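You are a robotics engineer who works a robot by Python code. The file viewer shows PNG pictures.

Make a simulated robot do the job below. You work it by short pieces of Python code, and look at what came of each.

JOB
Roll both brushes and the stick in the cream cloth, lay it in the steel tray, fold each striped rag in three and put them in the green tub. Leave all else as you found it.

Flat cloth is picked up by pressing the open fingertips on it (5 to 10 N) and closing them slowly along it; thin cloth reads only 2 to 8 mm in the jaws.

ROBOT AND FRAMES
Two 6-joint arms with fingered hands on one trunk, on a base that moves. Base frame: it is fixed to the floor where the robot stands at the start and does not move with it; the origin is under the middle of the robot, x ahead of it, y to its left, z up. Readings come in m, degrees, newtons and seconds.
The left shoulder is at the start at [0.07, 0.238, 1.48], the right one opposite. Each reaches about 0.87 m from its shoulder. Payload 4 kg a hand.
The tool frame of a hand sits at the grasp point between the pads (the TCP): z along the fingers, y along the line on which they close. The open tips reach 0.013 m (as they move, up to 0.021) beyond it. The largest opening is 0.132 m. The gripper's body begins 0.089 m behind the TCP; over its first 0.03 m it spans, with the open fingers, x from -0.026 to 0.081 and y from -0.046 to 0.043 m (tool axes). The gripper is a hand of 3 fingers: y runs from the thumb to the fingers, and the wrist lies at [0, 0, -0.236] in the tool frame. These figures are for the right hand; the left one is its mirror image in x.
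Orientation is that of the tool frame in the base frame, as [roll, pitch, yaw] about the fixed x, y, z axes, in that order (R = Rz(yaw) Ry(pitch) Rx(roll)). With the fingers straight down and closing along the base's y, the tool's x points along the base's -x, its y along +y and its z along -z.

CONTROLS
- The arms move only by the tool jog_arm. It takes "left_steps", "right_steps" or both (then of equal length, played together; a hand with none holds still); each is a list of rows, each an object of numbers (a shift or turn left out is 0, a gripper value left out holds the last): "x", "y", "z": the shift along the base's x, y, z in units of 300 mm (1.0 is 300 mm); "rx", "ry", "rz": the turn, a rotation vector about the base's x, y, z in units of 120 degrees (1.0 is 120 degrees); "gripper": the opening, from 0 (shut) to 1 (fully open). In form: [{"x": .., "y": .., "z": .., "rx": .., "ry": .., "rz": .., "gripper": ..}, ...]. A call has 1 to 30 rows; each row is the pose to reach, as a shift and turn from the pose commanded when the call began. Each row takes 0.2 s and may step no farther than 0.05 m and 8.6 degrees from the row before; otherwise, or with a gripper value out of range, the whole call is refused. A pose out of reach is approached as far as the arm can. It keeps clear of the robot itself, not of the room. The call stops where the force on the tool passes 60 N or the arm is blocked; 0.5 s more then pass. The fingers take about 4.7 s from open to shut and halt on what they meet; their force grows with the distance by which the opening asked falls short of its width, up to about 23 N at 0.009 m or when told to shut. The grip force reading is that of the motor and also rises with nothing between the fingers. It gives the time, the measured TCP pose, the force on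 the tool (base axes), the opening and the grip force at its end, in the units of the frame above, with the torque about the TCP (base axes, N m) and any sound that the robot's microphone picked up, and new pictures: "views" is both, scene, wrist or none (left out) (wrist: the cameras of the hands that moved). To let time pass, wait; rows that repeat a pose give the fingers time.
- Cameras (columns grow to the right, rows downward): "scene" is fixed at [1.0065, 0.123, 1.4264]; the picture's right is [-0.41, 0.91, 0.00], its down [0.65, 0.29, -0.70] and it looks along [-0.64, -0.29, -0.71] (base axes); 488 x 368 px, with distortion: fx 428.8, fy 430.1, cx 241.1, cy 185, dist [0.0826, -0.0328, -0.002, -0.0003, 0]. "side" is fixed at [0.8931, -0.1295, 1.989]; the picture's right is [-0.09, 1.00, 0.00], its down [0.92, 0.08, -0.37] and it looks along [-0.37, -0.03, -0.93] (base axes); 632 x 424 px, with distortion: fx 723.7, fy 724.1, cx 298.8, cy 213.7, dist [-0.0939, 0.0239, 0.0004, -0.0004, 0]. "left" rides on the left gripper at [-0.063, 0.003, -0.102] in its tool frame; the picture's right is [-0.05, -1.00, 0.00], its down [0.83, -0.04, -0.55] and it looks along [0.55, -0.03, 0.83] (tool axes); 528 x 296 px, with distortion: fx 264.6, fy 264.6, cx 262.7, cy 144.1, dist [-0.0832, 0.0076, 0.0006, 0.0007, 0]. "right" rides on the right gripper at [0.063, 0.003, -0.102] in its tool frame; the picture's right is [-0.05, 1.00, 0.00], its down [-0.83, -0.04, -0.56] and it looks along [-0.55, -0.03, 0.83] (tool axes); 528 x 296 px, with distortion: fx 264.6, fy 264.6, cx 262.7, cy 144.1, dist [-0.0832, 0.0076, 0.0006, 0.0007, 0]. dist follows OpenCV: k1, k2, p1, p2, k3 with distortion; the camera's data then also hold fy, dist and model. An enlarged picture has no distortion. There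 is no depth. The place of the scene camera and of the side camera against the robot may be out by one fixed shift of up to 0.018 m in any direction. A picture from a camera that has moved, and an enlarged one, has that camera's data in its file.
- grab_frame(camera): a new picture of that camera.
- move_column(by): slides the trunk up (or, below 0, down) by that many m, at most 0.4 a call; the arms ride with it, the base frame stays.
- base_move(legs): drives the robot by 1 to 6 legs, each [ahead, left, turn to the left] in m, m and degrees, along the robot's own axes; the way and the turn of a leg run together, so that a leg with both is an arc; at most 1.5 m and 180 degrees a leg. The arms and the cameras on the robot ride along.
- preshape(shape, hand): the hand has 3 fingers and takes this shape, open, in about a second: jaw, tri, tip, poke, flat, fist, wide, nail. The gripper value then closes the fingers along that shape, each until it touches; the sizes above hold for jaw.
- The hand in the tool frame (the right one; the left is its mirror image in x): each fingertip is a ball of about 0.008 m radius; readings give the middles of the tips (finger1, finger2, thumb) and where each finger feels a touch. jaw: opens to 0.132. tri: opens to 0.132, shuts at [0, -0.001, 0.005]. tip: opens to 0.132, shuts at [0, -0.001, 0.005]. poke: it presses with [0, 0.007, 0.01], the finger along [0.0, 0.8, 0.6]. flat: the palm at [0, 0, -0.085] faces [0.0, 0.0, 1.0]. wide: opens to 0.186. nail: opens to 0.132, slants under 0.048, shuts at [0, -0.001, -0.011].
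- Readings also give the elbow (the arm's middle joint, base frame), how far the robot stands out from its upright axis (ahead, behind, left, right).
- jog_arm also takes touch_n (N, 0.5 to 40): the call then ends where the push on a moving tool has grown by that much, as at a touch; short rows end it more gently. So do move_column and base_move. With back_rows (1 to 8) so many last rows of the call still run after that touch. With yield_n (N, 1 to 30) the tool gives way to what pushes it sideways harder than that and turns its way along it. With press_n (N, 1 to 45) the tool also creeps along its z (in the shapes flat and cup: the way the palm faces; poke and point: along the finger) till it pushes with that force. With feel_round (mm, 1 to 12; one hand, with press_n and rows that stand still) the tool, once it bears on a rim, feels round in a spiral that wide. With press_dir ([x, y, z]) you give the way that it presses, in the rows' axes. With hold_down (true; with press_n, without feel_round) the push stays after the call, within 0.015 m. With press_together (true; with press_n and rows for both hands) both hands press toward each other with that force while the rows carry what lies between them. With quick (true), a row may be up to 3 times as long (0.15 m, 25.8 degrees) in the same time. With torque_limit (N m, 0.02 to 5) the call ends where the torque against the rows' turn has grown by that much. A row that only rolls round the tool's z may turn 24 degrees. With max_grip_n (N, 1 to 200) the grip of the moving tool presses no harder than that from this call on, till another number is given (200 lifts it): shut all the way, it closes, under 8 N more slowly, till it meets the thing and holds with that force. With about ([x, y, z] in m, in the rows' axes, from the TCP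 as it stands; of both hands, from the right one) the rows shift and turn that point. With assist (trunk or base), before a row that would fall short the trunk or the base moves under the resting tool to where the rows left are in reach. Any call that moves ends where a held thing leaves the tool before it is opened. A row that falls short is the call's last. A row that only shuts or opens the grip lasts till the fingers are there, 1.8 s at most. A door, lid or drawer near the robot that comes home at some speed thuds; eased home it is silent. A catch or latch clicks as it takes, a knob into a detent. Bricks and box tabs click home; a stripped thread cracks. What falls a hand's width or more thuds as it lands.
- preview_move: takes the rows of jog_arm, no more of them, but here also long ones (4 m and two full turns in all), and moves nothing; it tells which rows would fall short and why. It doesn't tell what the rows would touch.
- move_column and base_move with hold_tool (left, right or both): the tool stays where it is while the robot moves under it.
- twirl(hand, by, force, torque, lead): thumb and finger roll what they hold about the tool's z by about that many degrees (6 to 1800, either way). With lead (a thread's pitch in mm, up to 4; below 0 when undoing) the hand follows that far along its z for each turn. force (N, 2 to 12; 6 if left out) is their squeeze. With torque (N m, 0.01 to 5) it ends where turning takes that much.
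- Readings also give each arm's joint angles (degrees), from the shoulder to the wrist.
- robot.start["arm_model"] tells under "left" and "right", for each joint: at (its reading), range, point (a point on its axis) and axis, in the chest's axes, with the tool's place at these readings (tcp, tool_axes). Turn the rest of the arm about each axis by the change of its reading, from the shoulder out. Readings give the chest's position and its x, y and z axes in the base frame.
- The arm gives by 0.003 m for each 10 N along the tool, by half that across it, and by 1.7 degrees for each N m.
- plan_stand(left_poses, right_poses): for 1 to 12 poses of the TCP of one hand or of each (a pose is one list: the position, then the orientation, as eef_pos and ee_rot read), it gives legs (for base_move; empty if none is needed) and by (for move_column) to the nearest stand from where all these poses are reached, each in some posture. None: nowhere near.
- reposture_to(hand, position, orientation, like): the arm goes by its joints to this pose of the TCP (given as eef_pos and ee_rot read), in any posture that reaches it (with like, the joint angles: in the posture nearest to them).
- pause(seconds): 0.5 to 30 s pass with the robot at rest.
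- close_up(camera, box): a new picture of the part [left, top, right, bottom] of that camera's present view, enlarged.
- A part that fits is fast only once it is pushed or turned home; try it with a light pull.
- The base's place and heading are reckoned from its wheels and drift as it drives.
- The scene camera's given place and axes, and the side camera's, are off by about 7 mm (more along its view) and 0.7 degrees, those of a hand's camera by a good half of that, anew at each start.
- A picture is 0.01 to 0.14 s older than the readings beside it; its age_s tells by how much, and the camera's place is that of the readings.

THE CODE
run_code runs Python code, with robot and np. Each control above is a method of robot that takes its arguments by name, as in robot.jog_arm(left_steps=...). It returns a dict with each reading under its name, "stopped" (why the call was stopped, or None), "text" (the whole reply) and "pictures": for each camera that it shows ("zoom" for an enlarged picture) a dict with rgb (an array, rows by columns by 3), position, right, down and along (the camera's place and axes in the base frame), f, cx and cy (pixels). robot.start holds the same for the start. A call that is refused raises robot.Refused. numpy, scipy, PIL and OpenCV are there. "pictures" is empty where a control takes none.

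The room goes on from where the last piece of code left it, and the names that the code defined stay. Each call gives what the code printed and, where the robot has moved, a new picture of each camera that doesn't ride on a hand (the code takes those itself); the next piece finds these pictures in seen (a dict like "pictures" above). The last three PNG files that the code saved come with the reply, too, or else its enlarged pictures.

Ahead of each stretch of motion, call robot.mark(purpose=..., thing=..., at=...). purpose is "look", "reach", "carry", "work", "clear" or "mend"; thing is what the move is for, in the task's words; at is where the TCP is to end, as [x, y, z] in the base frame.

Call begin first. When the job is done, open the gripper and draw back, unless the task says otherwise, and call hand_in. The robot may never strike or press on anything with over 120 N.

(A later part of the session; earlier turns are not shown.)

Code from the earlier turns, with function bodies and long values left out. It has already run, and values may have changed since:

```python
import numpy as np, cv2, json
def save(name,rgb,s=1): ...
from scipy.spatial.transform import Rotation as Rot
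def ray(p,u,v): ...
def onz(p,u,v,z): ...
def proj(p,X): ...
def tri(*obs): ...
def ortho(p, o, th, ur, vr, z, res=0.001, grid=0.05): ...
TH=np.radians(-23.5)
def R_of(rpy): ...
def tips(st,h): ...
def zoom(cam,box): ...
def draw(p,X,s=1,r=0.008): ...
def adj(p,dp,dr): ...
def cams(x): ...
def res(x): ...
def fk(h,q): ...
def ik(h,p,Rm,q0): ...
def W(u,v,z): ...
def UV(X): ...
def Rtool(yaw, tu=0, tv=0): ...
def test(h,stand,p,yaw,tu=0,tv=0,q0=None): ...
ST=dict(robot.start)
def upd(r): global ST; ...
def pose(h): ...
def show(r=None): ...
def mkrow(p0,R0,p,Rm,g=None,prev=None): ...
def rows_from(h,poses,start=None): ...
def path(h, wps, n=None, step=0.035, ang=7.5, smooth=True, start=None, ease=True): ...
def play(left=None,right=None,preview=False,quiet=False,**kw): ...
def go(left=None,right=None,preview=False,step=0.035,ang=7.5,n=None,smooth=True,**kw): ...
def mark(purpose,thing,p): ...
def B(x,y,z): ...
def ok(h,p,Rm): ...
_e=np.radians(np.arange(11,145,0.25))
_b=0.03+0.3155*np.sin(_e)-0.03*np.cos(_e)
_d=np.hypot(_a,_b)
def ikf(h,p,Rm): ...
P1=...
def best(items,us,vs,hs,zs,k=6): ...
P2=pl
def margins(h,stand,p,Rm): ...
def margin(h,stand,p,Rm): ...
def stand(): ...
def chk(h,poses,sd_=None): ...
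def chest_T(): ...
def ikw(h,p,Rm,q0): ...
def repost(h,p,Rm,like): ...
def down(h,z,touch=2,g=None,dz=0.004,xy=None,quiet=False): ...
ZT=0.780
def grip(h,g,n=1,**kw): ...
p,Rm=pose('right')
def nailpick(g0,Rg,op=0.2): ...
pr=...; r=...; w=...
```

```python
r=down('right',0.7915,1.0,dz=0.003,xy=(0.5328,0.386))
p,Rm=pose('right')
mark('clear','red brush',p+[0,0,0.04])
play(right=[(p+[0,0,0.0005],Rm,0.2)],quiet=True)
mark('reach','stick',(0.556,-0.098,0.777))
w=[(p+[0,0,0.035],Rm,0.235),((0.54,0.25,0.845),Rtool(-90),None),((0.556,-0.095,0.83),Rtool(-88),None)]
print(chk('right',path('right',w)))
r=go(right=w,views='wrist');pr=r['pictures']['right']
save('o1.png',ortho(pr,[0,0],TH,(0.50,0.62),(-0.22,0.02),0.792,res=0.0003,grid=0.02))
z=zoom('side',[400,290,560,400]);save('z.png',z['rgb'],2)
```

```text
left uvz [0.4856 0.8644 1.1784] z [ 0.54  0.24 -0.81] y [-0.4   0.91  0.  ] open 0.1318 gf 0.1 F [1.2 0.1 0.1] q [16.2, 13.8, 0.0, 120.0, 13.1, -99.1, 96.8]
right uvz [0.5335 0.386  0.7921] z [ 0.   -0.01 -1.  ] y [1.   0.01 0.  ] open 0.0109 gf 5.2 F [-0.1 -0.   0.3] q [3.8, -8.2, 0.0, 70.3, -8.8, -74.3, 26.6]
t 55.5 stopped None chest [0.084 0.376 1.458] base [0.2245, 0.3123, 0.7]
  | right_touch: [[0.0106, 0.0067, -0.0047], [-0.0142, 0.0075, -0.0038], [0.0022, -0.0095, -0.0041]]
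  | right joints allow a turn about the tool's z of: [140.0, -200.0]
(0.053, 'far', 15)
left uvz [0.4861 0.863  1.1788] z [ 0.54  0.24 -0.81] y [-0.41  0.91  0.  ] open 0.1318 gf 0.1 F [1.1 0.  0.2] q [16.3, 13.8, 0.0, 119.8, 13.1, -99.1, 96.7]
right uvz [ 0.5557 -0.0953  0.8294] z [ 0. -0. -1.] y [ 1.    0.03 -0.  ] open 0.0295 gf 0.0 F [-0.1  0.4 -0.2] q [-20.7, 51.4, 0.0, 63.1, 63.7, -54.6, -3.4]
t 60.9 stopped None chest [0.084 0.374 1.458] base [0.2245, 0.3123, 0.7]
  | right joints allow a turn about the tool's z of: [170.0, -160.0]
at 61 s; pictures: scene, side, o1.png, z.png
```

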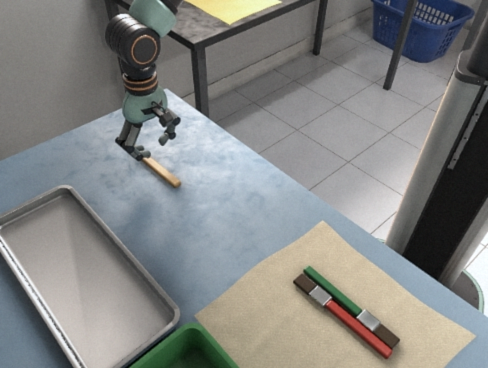

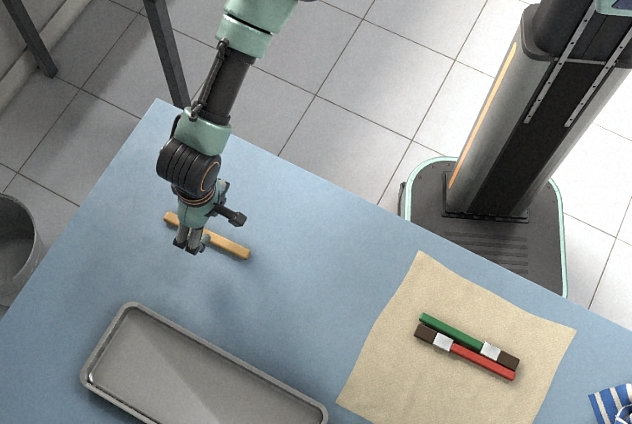

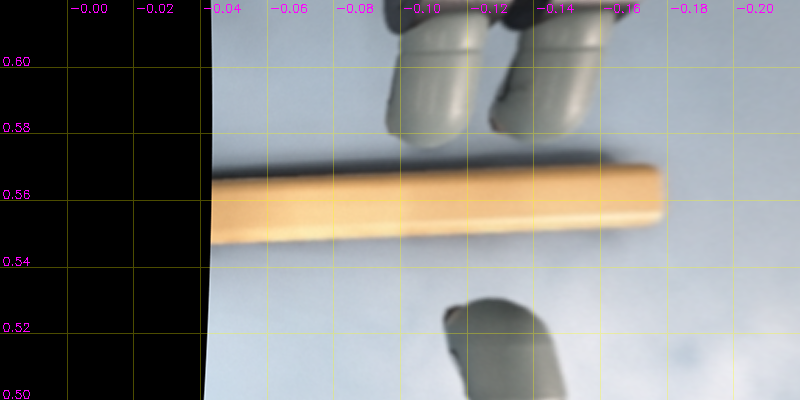

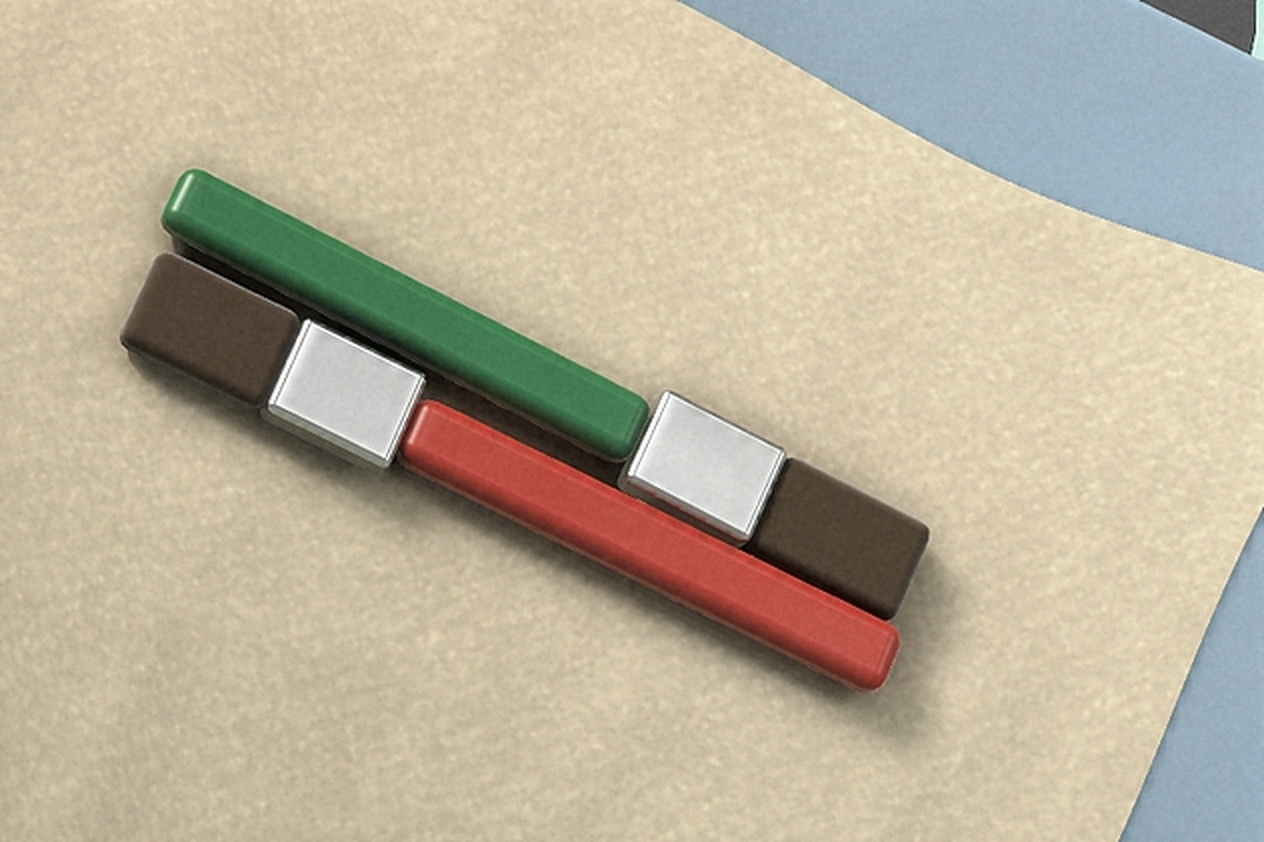

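```python
r=nailpick((0.5598,-0.096),Rtool(-88),0.235)
if 0.012<ST['right_opening']<0.022 and not r['stopped']:
    mark('carry','stick',(0.5215,0.386,0.791))
    w=[((0.555,-0.03,0.825),Rtool(-88),None),((0.525,0.25,0.835),Rtool(-90),None),((0.5215,0.386,0.825),Rtool(-90),None),((0.5215,0.386,0.802),Rtool(-90),None)]
    print(chk('right',path('right',w,step=0.028)))
    r=go(right=w,step=0.028,ang=6,views='wrist');pr=r['pictures']['right']
    save('r.png',pr['rgb'],2)
    z=zoom('side',[400,290,560,400]);save('z.png',z['rgb'],2)
```

```text
touch z 0.7769
left uvz [0.486  0.863  1.1789] z [ 0.54  0.24 -0.81] y [-0.41  0.91  0.  ] open 0.1318 gf 0.1 F [1.2 0.1 0.2] q [16.3, 13.8, 0.0, 119.8, 13.1, -99.1, 96.7]
right uvz [ 0.5594 -0.0965  0.8076] z [ 0. -0. -1.] y [1.   0.03 0.  ] open 0.0174 gf 5.1 F [ 0.2  0.1 -0.4] q [-14.7, 47.3, 0.0, 55.4, 60.8, -54.4, -8.6]
t 66.7 stopped None chest [0.084 0.374 1.458] base [0.2245, 0.3123, 0.7]
  | right_touch: [[0.0128, 0.0091, -0.0115], [-0.0111, 0.0092, -0.011], [-0.0001, -0.0109, -0.0135]]
  | right joints allow a turn about the tool's z of: [180.0, -160.0]
(0.047, 'far', 0)
left uvz [0.4854 0.8646 1.1784] z [ 0.54  0.24 -0.81] y [-0.4   0.91  0.  ] open 0.1318 gf 0.0 F [1.3 0.1 0.2] q [16.2, 13.8, 0.0, 119.9, 13.1, -99.1, 96.8]
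right uvz [0.5225 0.3862 0.8019] z [-0.  0. -1.] y [ 1.    0.01 -0.  ] open 0.0174 gf 4.6 F [ 0.1  0.1 -0.3] q [1.1, -9.0, 0.0, 75.1, -9.0, -76.2, 26.1]
t 71.9 stopped None chest [0.084 0.376 1.458] base [0.2245, 0.3123, 0.7]
  | right_touch: [[0.0129, 0.0086, -0.0122], [-0.0116, 0.009, -0.011], [-0.0007, -0.0117, -0.0123]]
  | right joints allow a turn about the tool's z of: [140.0, -190.0]
at 72 s; pictures: scene, side, r.png, z.png
```

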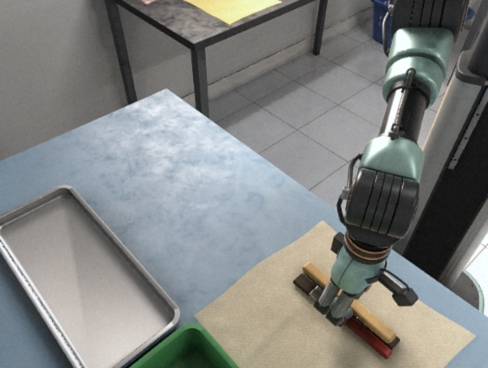

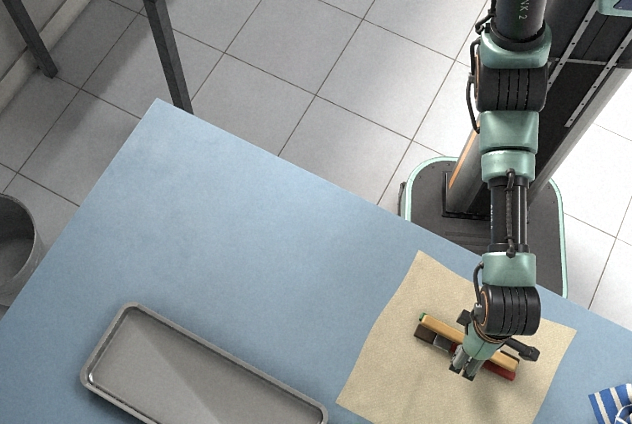

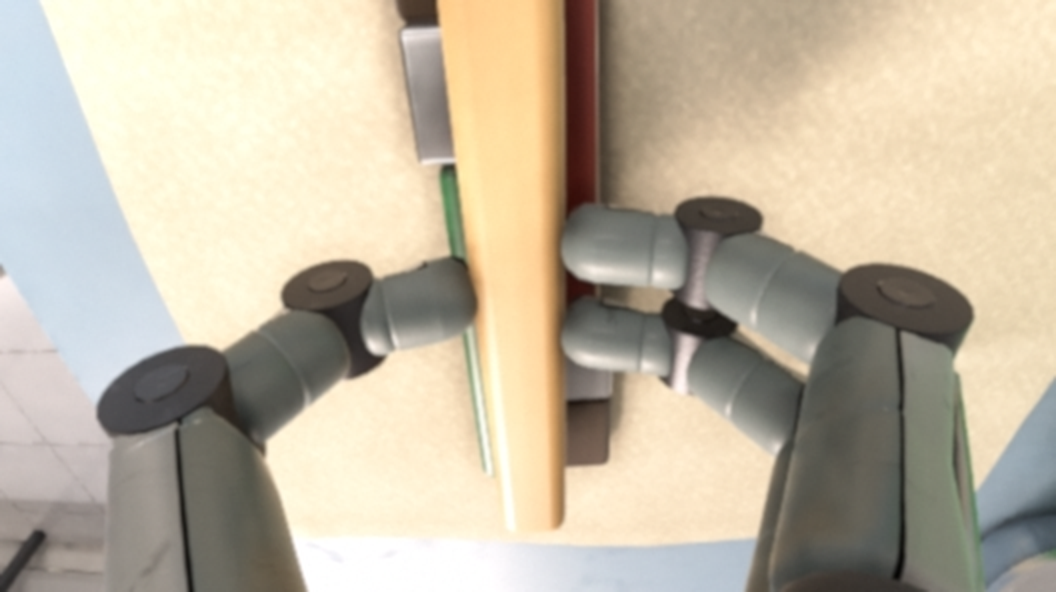

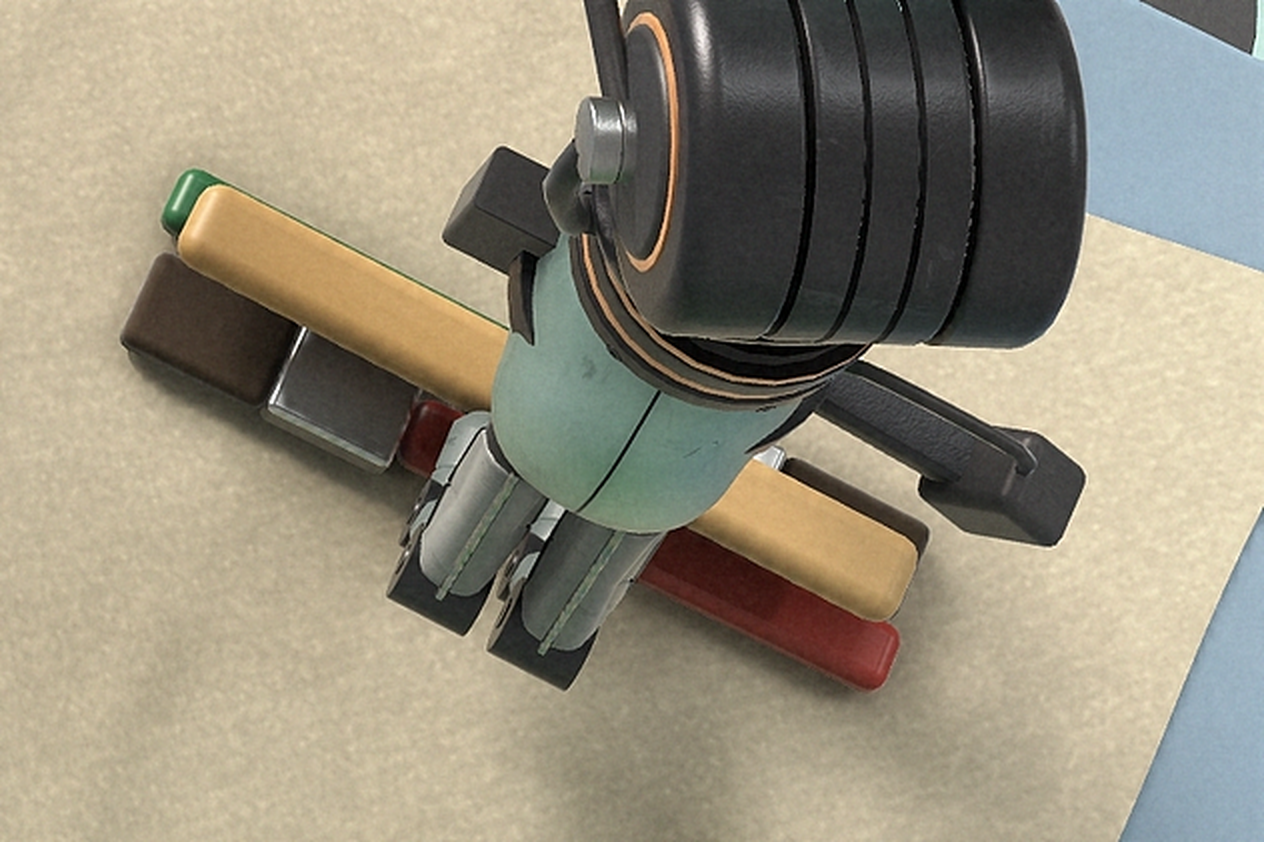

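```python
r=down('right',0.786,1.2,dz=0.003,xy=(0.522,0.386))
p,Rm=pose('right')
mark('clear','stick',(0.52,0.22,0.87))
play(right=[(p+[0,0,0.0008],Rm,0.24)],quiet=True)
w=[(p+[0,0,0.04],Rm,None),((0.50,0.30,0.87),Rtool(-35),None),((0.47,0.22,0.87),Rtool(23.5),None)]
print(chk('right',path('right',w)))
r=go(right=w,views='wrist');pr=r['pictures']['right']
z=zoom('side',[400,290,560,400]);save('z.png',z['rgb'],2)
VC=0.387
for tu,tv in((0,0),(15,0),(25,0),(30,0),(30,15),(40,15)):
    items=[('right',(0.42,VC-0.098,0.795),Rtool(0)),('right',(0.44,VC-0.098,0.84),Rtool(0,tu*0.3,tv*0.5)),('right',(0.50,VC-0.098,0.86),Rtool(0,tu*0.7,tv)),('right',(0.55,VC-0.098,0.815),Rtool(0,tu,tv))]
    print(tu,tv,best(items,np.arange(0.0,0.21,0.02),[VC],[0],np.arange(1.25,1.495,0.02),3))
```

```text
left uvz [0.4855 0.8646 1.1783] z [ 0.54  0.24 -0.81] y [-0.4   0.91  0.  ] open 0.1318 gf 0.1 F [1.3 0.  0.2] q [16.2, 13.8, 0.0, 119.9, 13.1, -99.1, 96.8]
right uvz [0.5227 0.3861 0.7875] z [-0.  0. -1.] y [ 1.    0.01 -0.  ] open 0.0174 gf 5.4 F [0.  0.2 0.1] q [2.2, -8.6, 0.0, 71.1, -8.7, -73.4, 26.6]
t 73.9 stopped stopped in row 6 (right hand): the force on the tool changed by as much as was asked; the commanded pose now lies on the row's line, as far along as the tool got chest [0.084 0.376 1.458] base [0.2245, 0.3123, 0.7]
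  | right_touch: [[0.0119, 0.0095, -0.0119], [-0.0108, 0.0098, -0.0111], [0.0001, -0.0126, -0.0121]]
  | right joints allow a turn about the tool's z of: [140.0, -190.0]
  | stopped in row 6 (right hand): the force on the tool changed by as much as was asked; the commanded pose now lies on the row's line, as far along as the tool got
(0.069, 'ring', 17)
left uvz [0.4856 0.8639 1.1786] z [ 0.54  0.24 -0.81] y [-0.4   0.91  0.  ] open 0.1318 gf 0.0 F [1.3 0.1 0.2] q [16.3, 13.8, 0.0, 119.8, 13.1, -99.1, 96.7]
right uvz [0.47   0.2197 0.8701] z [-0.  0. -1.] y [-0.4   0.92  0.  ] open 0.0313 gf 0.1 F [0.  0.2 0.1] q [-22.5, 14.5, 0.0, 108.7, 13.6, -85.7, -84.8]
t 79.1 stopped None chest [0.083 0.375 1.458] base [0.2245, 0.3123, 0.7]
  | right joints allow a turn about the tool's z of: [250.0, -80.0]
0 0 [(0.019, 0.06, 0.387, 0.0, 1.47), (0.018, 0.08, 0.387, 0.0, 1.49), (0.018, 0.04, 0.387, 0.0, 1.45)]
15 0 [(0.008, 0.14, 0.387, 0.0, 1.49), (0.004, 0.12, 0.387, 0.0, 1.47), (0.001, 0.16, 0.387, 0.0, 1.49)]
25 0 [(-0.001, 0.18, 0.387, 0.0, 1.49), (-0.006, 0.16, 0.387, 0.0, 1.47), (-0.008, 0.2, 0.387, 0.0, 1.49)]
30 0 [(-0.005, 0.2, 0.387, 0.0, 1.49), (-0.011, 0.18, 0.387, 0.0, 1.47), (-0.016, 0.18, 0.387, 0.0, 1.49)]
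30 15 [(0.0, 0.2, 0.387, 0.0, 1.49), (-0.001, 0.18, 0.387, 0.0, 1.47), (-0.006, 0.2, 0.387, 0.0, 1.47)]
40 15 [(-0.022, 0.2, 0.387, 0.0, 1.45), (-0.024, 0.2, 0.387, 0.0, 1.47), (-0.024, 0.18, 0.387, 0.0, 1.45)]
at 79 s; pictures: scene, side, z.png
```

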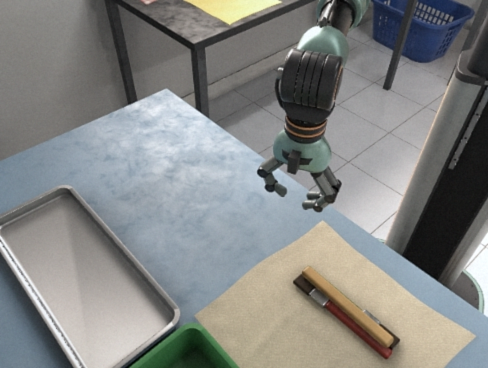

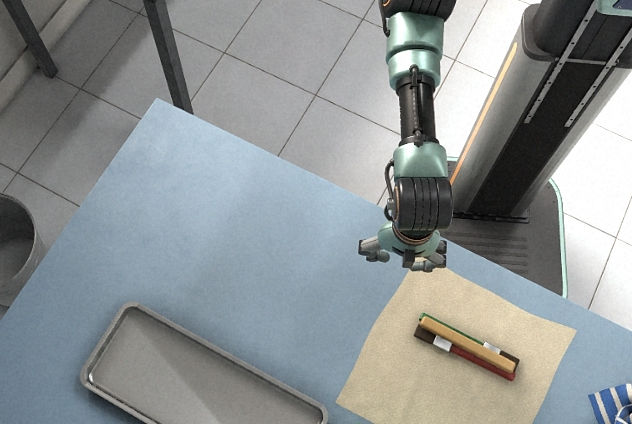

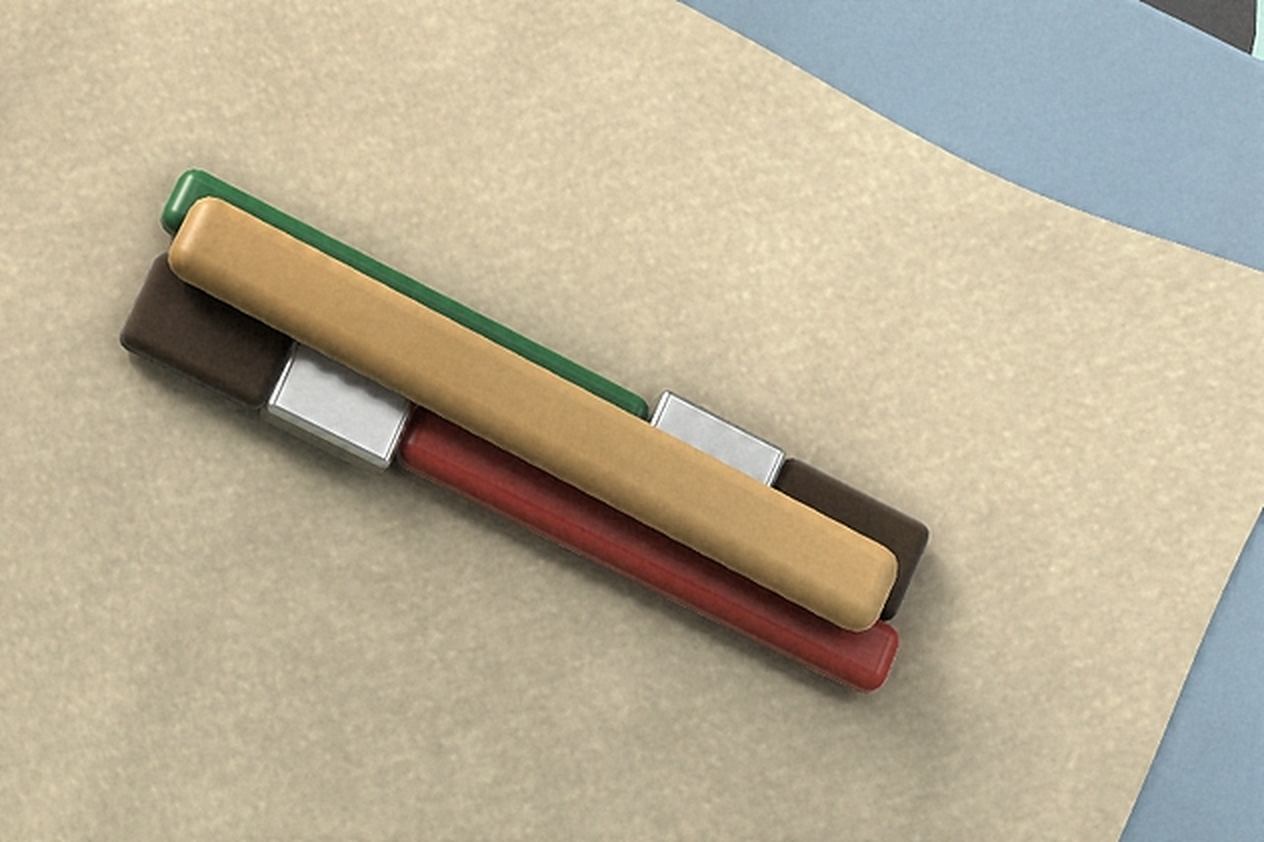

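```python
def drive(u,v,hd,**kw):
    x,y,th=ST['robot x, y, heading'];t=W(u,v,0)[:2]-[x,y];c,s=np.cos(np.radians(th)),np.sin(np.radians(th))
    r=upd(robot.base_move(legs=[[float(c*t[0]+s*t[1]),float(-s*t[0]+c*t[1]),float(hd-23.5-th)]],**kw));show(r);return r
mark('reach','cream cloth',(0.42,0.28,0.795))
drive(0.085,VC,0)
pl=robot.grab_frame(camera='left')['pictures']['left'];P3=pl
ZL1={'blue':zoom('left',[190,100,330,220]),'red':zoom('left',[60,90,220,210]),'brown':zoom('left',[140,0,280,100])}
save('l.png',pl['rgb'],2)
save('o1.png',ortho(pl,[0,0],TH,(0.3,1.1),(0.0,1.3),ZT,res=0.0012))
```

```text
left uvz [0.6559 0.6662 1.1787] z [ 0.59 -0.   -0.81] y [0. 1. 0.] open 0.1318 gf 0.1 F [ 1.3 -0.6  0.2] q [16.3, 13.8, 0.0, 119.8, 13.1, -99.1, 96.7]
right uvz [0.3783 0.0848 0.8705] z [-0.  0. -1.] y [0.01 1.   0.  ] open 0.0313 gf 0.1 F [-0.1  0.3  0.2] q [-22.4, 14.5, 0.0, 108.7, 13.6, -85.8, -84.7]
t 81.0 stopped None chest [0.089 0.385 1.458] base [0.234, 0.3191, -23.7]
at 81 s; pictures: scene, side, l.png, o1.png
```

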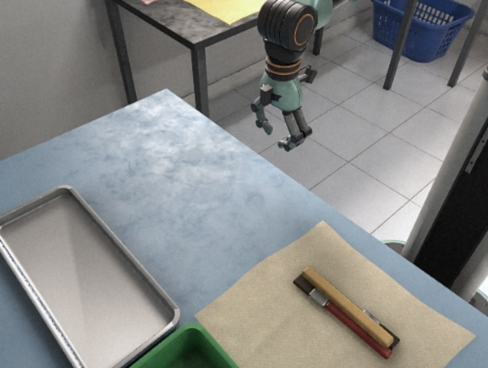

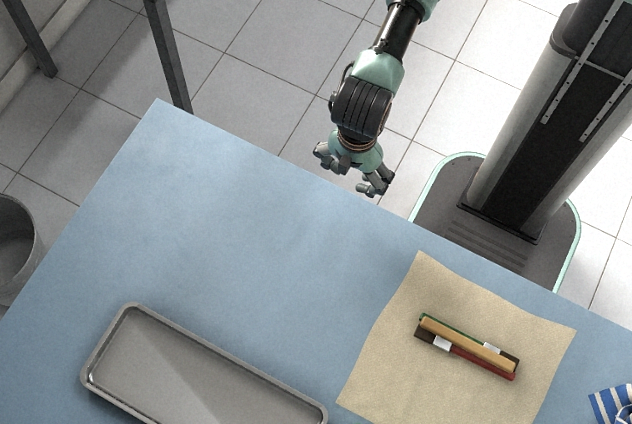

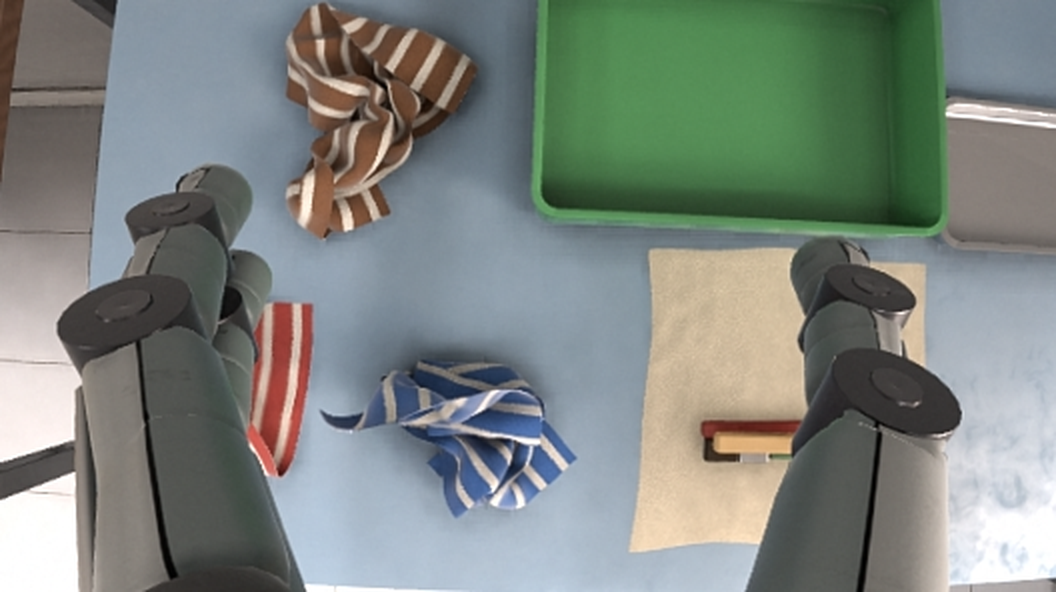

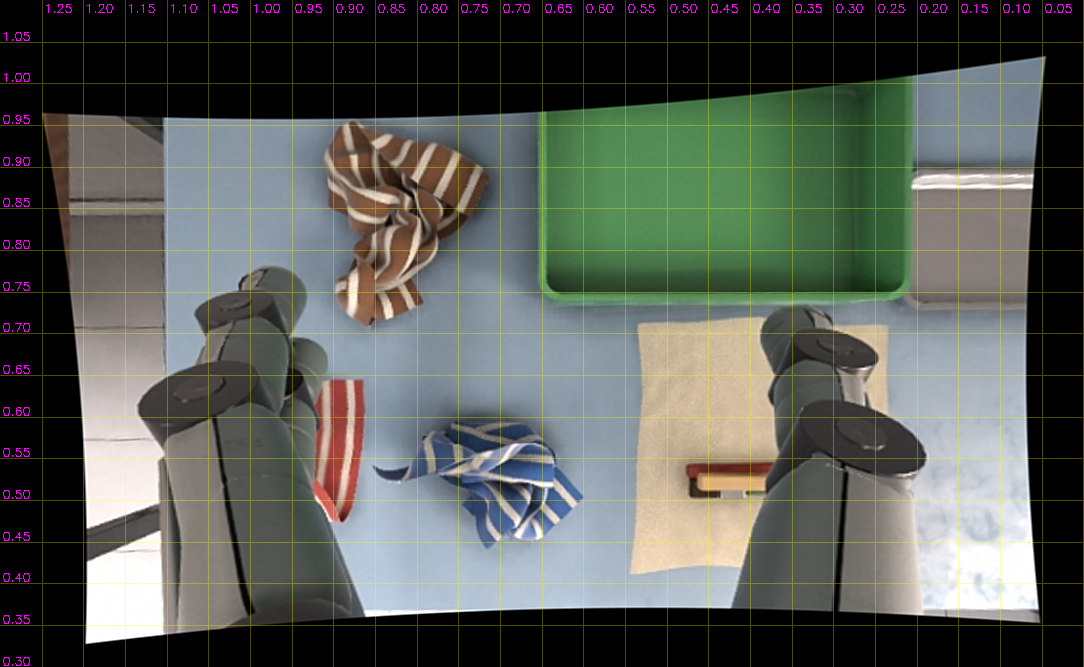

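```python
print('tub rim',UV(tri((P3,543/2,213/2),(P2,838/2,172/2))[0]),'blue tip',UV(tri((P3,321/2,411/2),(P2,580/2,251/2),(P1['left'],265/2,16/2))[0]))
mark('reach','cream cloth',(0.418,0.27,0.795))
r=upd(robot.preshape(shape='jaw',hand='right'))
G0=0.31
wl=[((0.56,0.62,1.02),Rtool(-70,-15),G0),((0.44,0.53,0.90),Rtool(-160),None),((0.425,0.512,0.85),Rtool(-180),None)]
wr=[((0.42,0.268,0.85),Rtool(0),G0)]
print(chk('left',path('left',wl)),chk('right',path('right',wr)))
r=go(wl,wr,preview=True)
if 'every row' in r['text']:
    r=go(wl,wr,views='wrist');pr=r['pictures']['right'];pl=r['pictures']['left']
    save('l.png',np.vstack([pl['rgb'],pr['rgb']]),2)
    save('o1.png',np.hstack([ortho(pl,[0,0],TH,(0.35,0.55),(0.42,0.60),ZT+0.001,res=0.0003,grid=0.02),ortho(pr,[0,0],TH,(0.35,0.55),(0.18,0.36),ZT+0.001,res=0.0003,grid=0.02)]))
    print(ST['left_fingertips'],ST['right_fingertips'])
```

```text
tub rim [0.72919012 0.64473844 0.85      ] blue tip [0.55219494 0.83035696 0.831     ]
(0.02, 'abd', 24) (0.006, 'abd', 6)
left hand would fall short: row 18, 19, 20, 21, 22, 23, 24, 25, 26 (row 18: the arm would meet the robot's body; short by 0.004 m and 2.0 degrees; no clear posture reaches the last pose from here; it does with the base -0.071 m ahead and -0.071 to the left; it does with the tool turned by [-14.0, 6.0, 0.0] degrees about the base axes; with assist the robot looks for a place from which the rows are in reach)
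right hand would fall short: row 16, 17, 18, 19, 20, 21, 22, 23, 24, 25, 26 (row 16: the arm would meet the robot's body; short by 0.006 m and 0.0 degrees; no clear posture reaches the last pose from here; it does with the base 0.0 m ahead and 0.1 to the left; it does with the tool turned by [28.0, 11.0, 0.0] degrees about the base axes; with assist the robot looks for a place from which the rows are in reach)
left fingertips at the last pose, as now bent (base frame): [[0.552, 0.236, 0.845], [0.574, 0.226, 0.845], [0.623, 0.367, 0.846]]
right fingertips at the last pose, as now bent (base frame): [[0.509, 0.148, 0.844], [0.531, 0.138, 0.844], [0.463, 0.012, 0.845]]
at 82 s; pictures: scene, side
```

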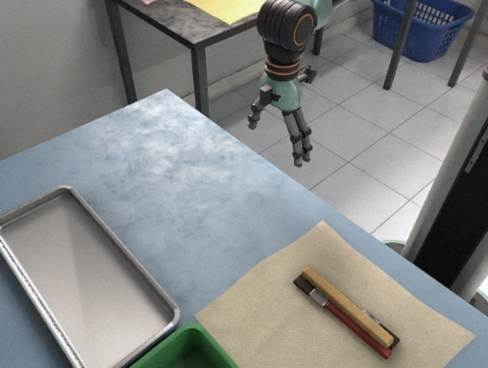

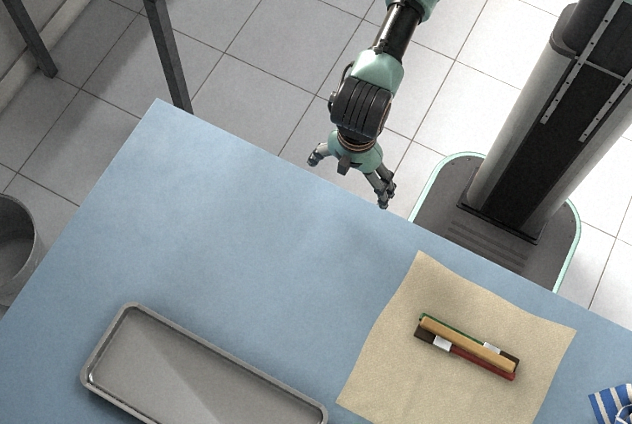

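```python
import re
def short(r,h):
    m=re.search(h+r' hand would fall short: row ([\d, ]+)\(row \d+: ([^;]*);',r['text'])
    return None if not m else (int(m.group(1).split(',')[0]),m.group(2))
def probe(h,poses):
    r=robot.preview_move(**{h+'_steps':rows_from(h,poses)});return short(r,h)
S=stand();print(S)
data=[]
for dz in(0.45,0.52,0.59,0.66):
    for x in(0.30,0.36,0.42,0.48,0.54,0.60):
        lats=np.arange(0.26,0.03,-0.01)
        ps=[(np.array([S[0]+x,S[1]-l,S[3]-dz]),Rtool(0),None) for l in lats]
        if margin('right',S,ps[0][0],ps[0][1])<0: continue
        s=probe('right',ps)
        if s and s[0]>1:
            l=lats[s[0]-2];q=ikf('right',[x,-l,-dz],Rtool(0));print(dz,x,'min lat %.2f'%l,s[1][:34],q)
        else: print(dz,x,s)
```

```text
(np.float64(0.0891216251507867), np.float64(0.38387579492653956), -0.1999999999999993, np.float64(1.4576))
0.45 0.3 min lat 0.22 the arm would meet the robot's bod [-17.6  -6.7 131.2 113.4]
0.45 0.36 min lat 0.21 the arm would meet the robot's bod [ -6.4  -8.1 121.3 114.6]
0.45 0.42 min lat 0.20 the arm would meet the robot's bod [  4.1  -8.5 109.8 113.7]
0.45 0.48 min lat 0.19 the arm would meet the robot's bod [ 14.4  -8.4  96.6 110.9]
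0.45 0.54 min lat 0.16 the arm would meet the robot's bod [ 25.4 -10.8  80.2 105.7]
0.45 0.6 min lat 0.10 the arm would meet the robot's bod [ 39.8 -15.   55.5  96.1]
0.52 0.3 min lat 0.21 the arm would meet the robot's bod [-20.4  -7.9 120.3  99.7]
0.52 0.36 min lat 0.20 the arm would meet the robot's bod [ -9.3  -8.7 110.9 101.3]
0.52 0.42 min lat 0.19 the arm would meet the robot's bod [  1.4  -8.9  99.7 101. ]
0.52 0.48 min lat 0.18 the arm would meet the robot's bod [12.4 -8.7 86.3 98.7]
0.52 0.54 min lat 0.15 the arm would meet the robot's bod [ 24.5 -10.7  68.7  93.5]
0.52 0.6 min lat 0.05 the arm would meet the robot's bod [ 48.  -17.6  26.8  76.5]
0.59 0.3 min lat 0.20 the arm would meet the robot's bod [-20.   -8.  107.2  87. ]
0.59 0.36 min lat 0.19 the arm would meet the robot's bod [-9.3 -8.6 98.1 88.7]
0.59 0.42 min lat 0.18 the arm would meet the robot's bod [ 1.6 -8.7 86.7 88.4]
0.59 0.48 min lat 0.17 the arm would meet the robot's bod [13.2 -8.5 72.4 85.8]
0.59 0.54 min lat 0.12 the arm would meet the robot's bod [ 28.1 -12.2  49.5  78.4]
0.66 0.3 min lat 0.18 the arm would meet the robot's bod [-16.8  -9.4  91.3  74.5]
0.66 0.36 min lat 0.17 the arm would meet the robot's bod [-6.3 -9.6 81.8 75.6]
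0.66 0.42 min lat 0.16 the arm would meet the robot's bod [ 5.1 -9.5 69.2 74.6]
0.66 0.48 min lat 0.15 the arm would meet the robot's bod [18.4 -9.1 51.6 70.4]
at 82 s; pictures: scene, side
```

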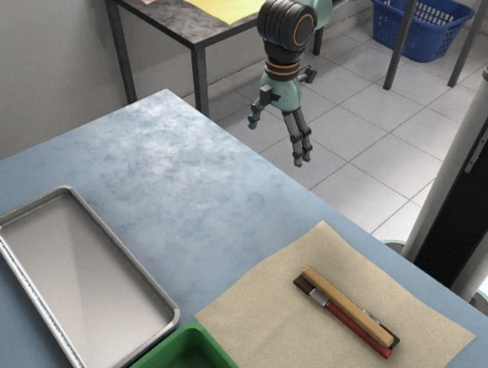

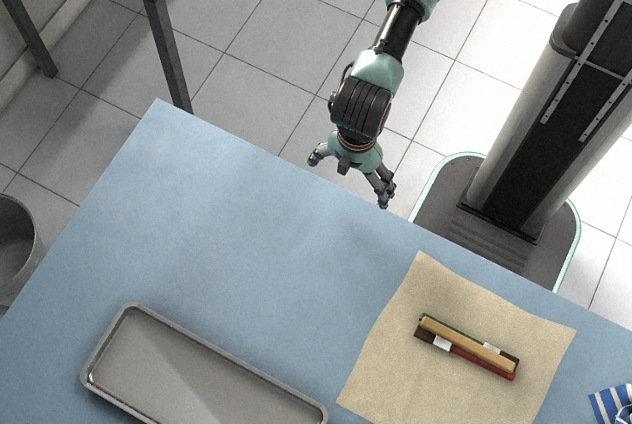

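```python
def margins(h,stand,p,Rm):
    u,v,hd,z=stand;Rb=Rot.from_rotvec([0,0,np.radians(hd)]).as_matrix()
    pp=Rb.T@(np.array(p)-[u,v,z]);RR=Rb.T@Rm
    s=1 if h=='left' else -1
    w=pp-0.236*RR[:,2]-np.array([0.0667,0.002+s*0.2377,0]);d=np.linalg.norm(w)
    if d>0.634: return {'far':0.630-d}
    e=np.interp(-d,-_d,_e);b=np.interp(e,_e,_b);ring=np.hypot(w[0],w[2])-b-0.008
    if ring<-0.008: return {'ring':ring}
    r=ikf(h,pp,RR);lim=np.interp(r[0],[-20,0,18,28,40,48,60],[-8.3,-9.0,-9.2,-12.2,-15.2,-17.8,-20])
    return {'far':0.630-d,'ring':ring,'abd':(r[1]-lim)*0.007,'wrist':(115-r[3])*0.004,'elbow':(144-r[2])*0.004,'sh':(r[0]+66)*0.004}
def Rx(a): return Rot.from_rotvec([np.radians(a),0,0]).as_matrix()
def Ry(a): return Rot.from_rotvec([0,np.radians(a),0]).as_matrix()
def Rz(a): return Rot.from_rotvec([0,0,np.radians(a)]).as_matrix()
SG={'left':1,'right':-1}
def Rlean(h,beta,flip=0,spin=0,yaw=0):
    # closing along u (fingers far, thumb near), camera inward, wrist leaning outward by beta; flip>0 turns the wrist to the far side
    return Rz(SG[h]*yaw)@Ry(flip)@Rx(-SG[h]*beta)@Rtool(-90)@Rz(SG[h]*spin)
for h in('left','right'):
    Rm=Rlean(h,30,0,10);print(h,Rm.round(2).T)
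S=stand()
for beta in(25,30,35,45,55):
    print(beta,'pinch',chk('right',[((0.448,VC-0.085,0.795),Rlean('right',beta)),((0.468,VC-0.085,0.795),Rlean('right',beta))]),[ (f,chk('right',[((0.52,VC-0.085,0.825),Rlean('right',beta,f))])[:2]) for f in(0,15,30,45,60)])
```

```text
left [[ 0.17  0.85 -0.49]
 [ 0.98 -0.15  0.09]
 [ 0.   -0.5  -0.87]]
right [[-0.17  0.85  0.49]
 [ 0.98  0.15  0.09]
 [ 0.    0.5  -0.87]]
25 pinch (0.01, 'abd', 0) [(0, (0.015, 'abd')), (15, (0.026, 'abd')), (30, (-0.023, 'far')), (45, (-0.078, 'far')), (60, (-0.133, 'far'))]
30 pinch (0.028, 'abd', 0) [(0, (0.032, 'abd')), (15, (0.026, 'far')), (30, (-0.024, 'far')), (45, (-0.076, 'far')), (60, (-0.129, 'far'))]
35 pinch (0.045, 'abd', 0) [(0, (0.047, 'abd')), (15, (0.021, 'far')), (30, (-0.026, 'far')), (45, (-0.076, 'far')), (60, (-0.126, 'far'))]
45 pinch (0.044, 'far', 1) [(0, (0.038, 'far')), (15, (0.006, 'far')), (30, (-0.033, 'far')), (45, (-0.076, 'far')), (60, (-0.119, 'far'))]
55 pinch (0.016, 'far', 1) [(0, (0.012, 'far')), (15, (-0.013, 'far')), (30, (-0.044, 'far')), (45, (-0.079, 'far')), (60, (-0.114, 'far'))]
at 82 s; pictures: none, as the robot has not moved
```

```python
for beta in(30,40,50):
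  for f in(20,30,40,50):
    items=[('right',(0.448,VC-0.085,0.795),Rlean('right',beta)),('right',(0.448,VC-0.085,0.84),Rlean('right',beta)),('right',(0.48,VC-0.085,0.845),Rlean('right',beta,f*0.6)),('right',(0.52,VC-0.085,0.825),Rlean('right',beta,f)),('right',(0.55,VC-0.085,0.82),Rlean('right',beta,f*0.8))]
    print(beta,f,best(items,[S[0]],[S[1]],[0],np.arange(1.2,1.48,0.02),1),best(items,np.arange(0.05,0.2,0.02),[S[1]],[0],np.arange(1.2,1.48,0.02),1))
for beta in(25,30,40):
    items=[('right',(0.68,VC-0.10,0.795),Rlean('right',beta)),('right',(0.62,VC-0.10,0.87),Rlean('right',beta,-25)),('right',(0.53,VC-0.10,0.91),Rlean('right',beta,-40)),('right',(0.45,VC-0.10,0.83),Rlean('right',beta,-55))]
    print('far',beta,best(items,[S[0]],[S[1]],[0],np.arange(1.2,1.48,0.02),1),best(items,np.arange(0.05,0.2,0.02),[S[1]],[0],np.arange(1.2,1.48,0.02),1))
```

```text
30 20 [(0.017, 0.089, 0.384, 0.0, 1.42)] [(0.018, 0.15, 0.384, 0.0, 1.48)]
30 30 [(0.01, 0.089, 0.384, 0.0, 1.4)] [(0.014, 0.19, 0.384, 0.0, 1.48)]
30 40 [(0.005, 0.089, 0.384, 0.0, 1.36)] [(0.009, 0.19, 0.384, 0.0, 1.46)]
30 50 [(-0.018, 0.089, 0.384, 0.0, 1.34)] [(0.001, 0.19, 0.384, 0.0, 1.42)]
40 20 [(0.054, 0.089, 0.384, 0.0, 1.36)] [(0.057, 0.11, 0.384, 0.0, 1.38)]
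40 30 [(0.033, 0.089, 0.384, 0.0, 1.34)] [(0.055, 0.19, 0.384, 0.0, 1.42)]
40 40 [(0.018, 0.089, 0.384, 0.0, 1.34)] [(0.038, 0.17, 0.384, 0.0, 1.4)]
40 50 [(0.001, 0.089, 0.384, 0.0, 1.32)] [(0.02, 0.19, 0.384, 0.0, 1.4)]
50 20 [(0.055, 0.089, 0.384, 0.0, 1.34)] [(0.081, 0.19, 0.384, 0.0, 1.4)]
50 30 [(0.038, 0.089, 0.384, 0.0, 1.32)] [(0.063, 0.19, 0.384, 0.0, 1.4)]
50 40 [(0.027, 0.089, 0.384, 0.0, 1.32)] [(0.043, 0.19, 0.384, 0.0, 1.4)]
50 50 [(0.009, 0.089, 0.384, 0.0, 1.3)] [(0.028, 0.19, 0.384, 0.0, 1.38)]
far 25 [(-0.017, 0.089, 0.384, 0.0, 1.38)] [(-0.005, 0.19, 0.384, 0.0, 1.48)]
far 30 [(0.009, 0.089, 0.384, 0.0, 1.32)] [(0.019, 0.19, 0.384, 0.0, 1.44)]
far 40 [(0.028, 0.089, 0.384, 0.0, 1.26)] [(0.042, 0.19, 0.384, 0.0, 1.38)]
at 82 s; pictures: none, as the robot has not moved
```

```python
RB=0.0096
def pinchpose(h,F,o,beta,yaw=0):
    # F: centre of the lower finger; thumb lies on the near side, level with it
    Rm=Rlean(h,beta,0,np.degrees(np.arctan2(0.012,0.017+o)),yaw)
    return np.array(F)-Rm@np.array([SG[h]*0.012,0.008+o/2,0.005]),Rm
def tipsw(h):
    p,Rm=pose(h);return p+np.array(ST[h+'_fingertips'])@Rm.T
O0=0.036;DZ=1.32-S[3]
pre={h:pinchpose(h,(0.475,VC+SG[h]*0.085,ZT+0.001+RB+0.03),O0,40) for h in SG}
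for h in SG:
    p,Rm=pre[h];print(h,p,(p+Rm@[0,-0.009-O0/2,0.004]).round(4))
up=np.array([0,0,-DZ])
wl=[((0.54,0.58,1.07),Rlean('left',25,-20,0,-45),O0/0.132),(pre['left'][0]+up,pre['left'][1],None)]
wr=[(pre['right'][0]+up,pre['right'][1],O0/0.132)]
print(chk('left',path('left',wl)),chk('right',path('right',wr)))
r=go(wl,wr,preview=True)
if 'every row' in r['text']:
    mark('reach','cream cloth',(0.45,VC-0.085,0.795))
    go(wl,wr,quiet=True)
    r=upd(robot.move_column(by=float(DZ)));show(r)
    pl=robot.grab_frame(camera='left')['pictures']['left'];pr=robot.grab_frame(camera='right')['pictures']['right']
    save('l.png',np.vstack([pl['rgb'],pr['rgb']]),2)
    save('o1.png',np.hstack([ortho(pl,[0,0],TH,(0.35,0.57),(0.40,0.60),ZT+0.001,res=0.0003,grid=0.02),ortho(pr,[0,0],TH,(0.35,0.57),(0.18,0.38),ZT+0.001,res=0.0003,grid=0.02)]))
    print(tipsw('left').round(4),tipsw('right').round(4))
```

```text
left [0.44699195 0.47064656 0.82826271] [0.4207 0.4726 0.8214]
right [0.44699195 0.30335344 0.82826271] [0.4207 0.3014 0.8214]
(0.013, 'wrist', 17) (0.053, 'abd', 12)
every row is in reach
left fingertips at the last pose, as now bent (base frame): [[0.65, 0.201, 0.98], [0.662, 0.216, 0.965], [0.533, 0.29, 0.952]]
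right fingertips at the last pose, as now bent (base frame): [[0.601, 0.097, 0.979], [0.599, 0.078, 0.964], [0.462, 0.121, 0.952]]
left uvz [0.4461 0.4689 0.8295] z [-0.   -0.65 -0.76] y [ 0.98 -0.17  0.14] open 0.0363 gf 0.0 F [1.3 0.9 1.9] q [-10.5, 0.2, 0.0, 107.8, 40.7, -95.5, -8.0]
right uvz [0.447  0.3038 0.8293] z [ 0.    0.64 -0.77] y [0.98 0.17 0.14] open 0.036 gf 0.2 F [-1.  -1.3  1. ] q [-10.3, -1.7, 0.0, 107.9, 38.1, -96.1, -8.5]
t 90.1 stopped None chest [0.088 0.384 1.32 ] base [0.2341, 0.3191, -23.7]
[[0.468  0.4527 0.8363]
 [0.4731 0.47   0.8214]
 [0.4201 0.4712 0.8231]] [[0.4699 0.3199 0.8365]
 [0.4756 0.3023 0.8219]
 [0.4206 0.3013 0.8226]]
at 90 s; pictures: scene, side, l.png, o1.png
```

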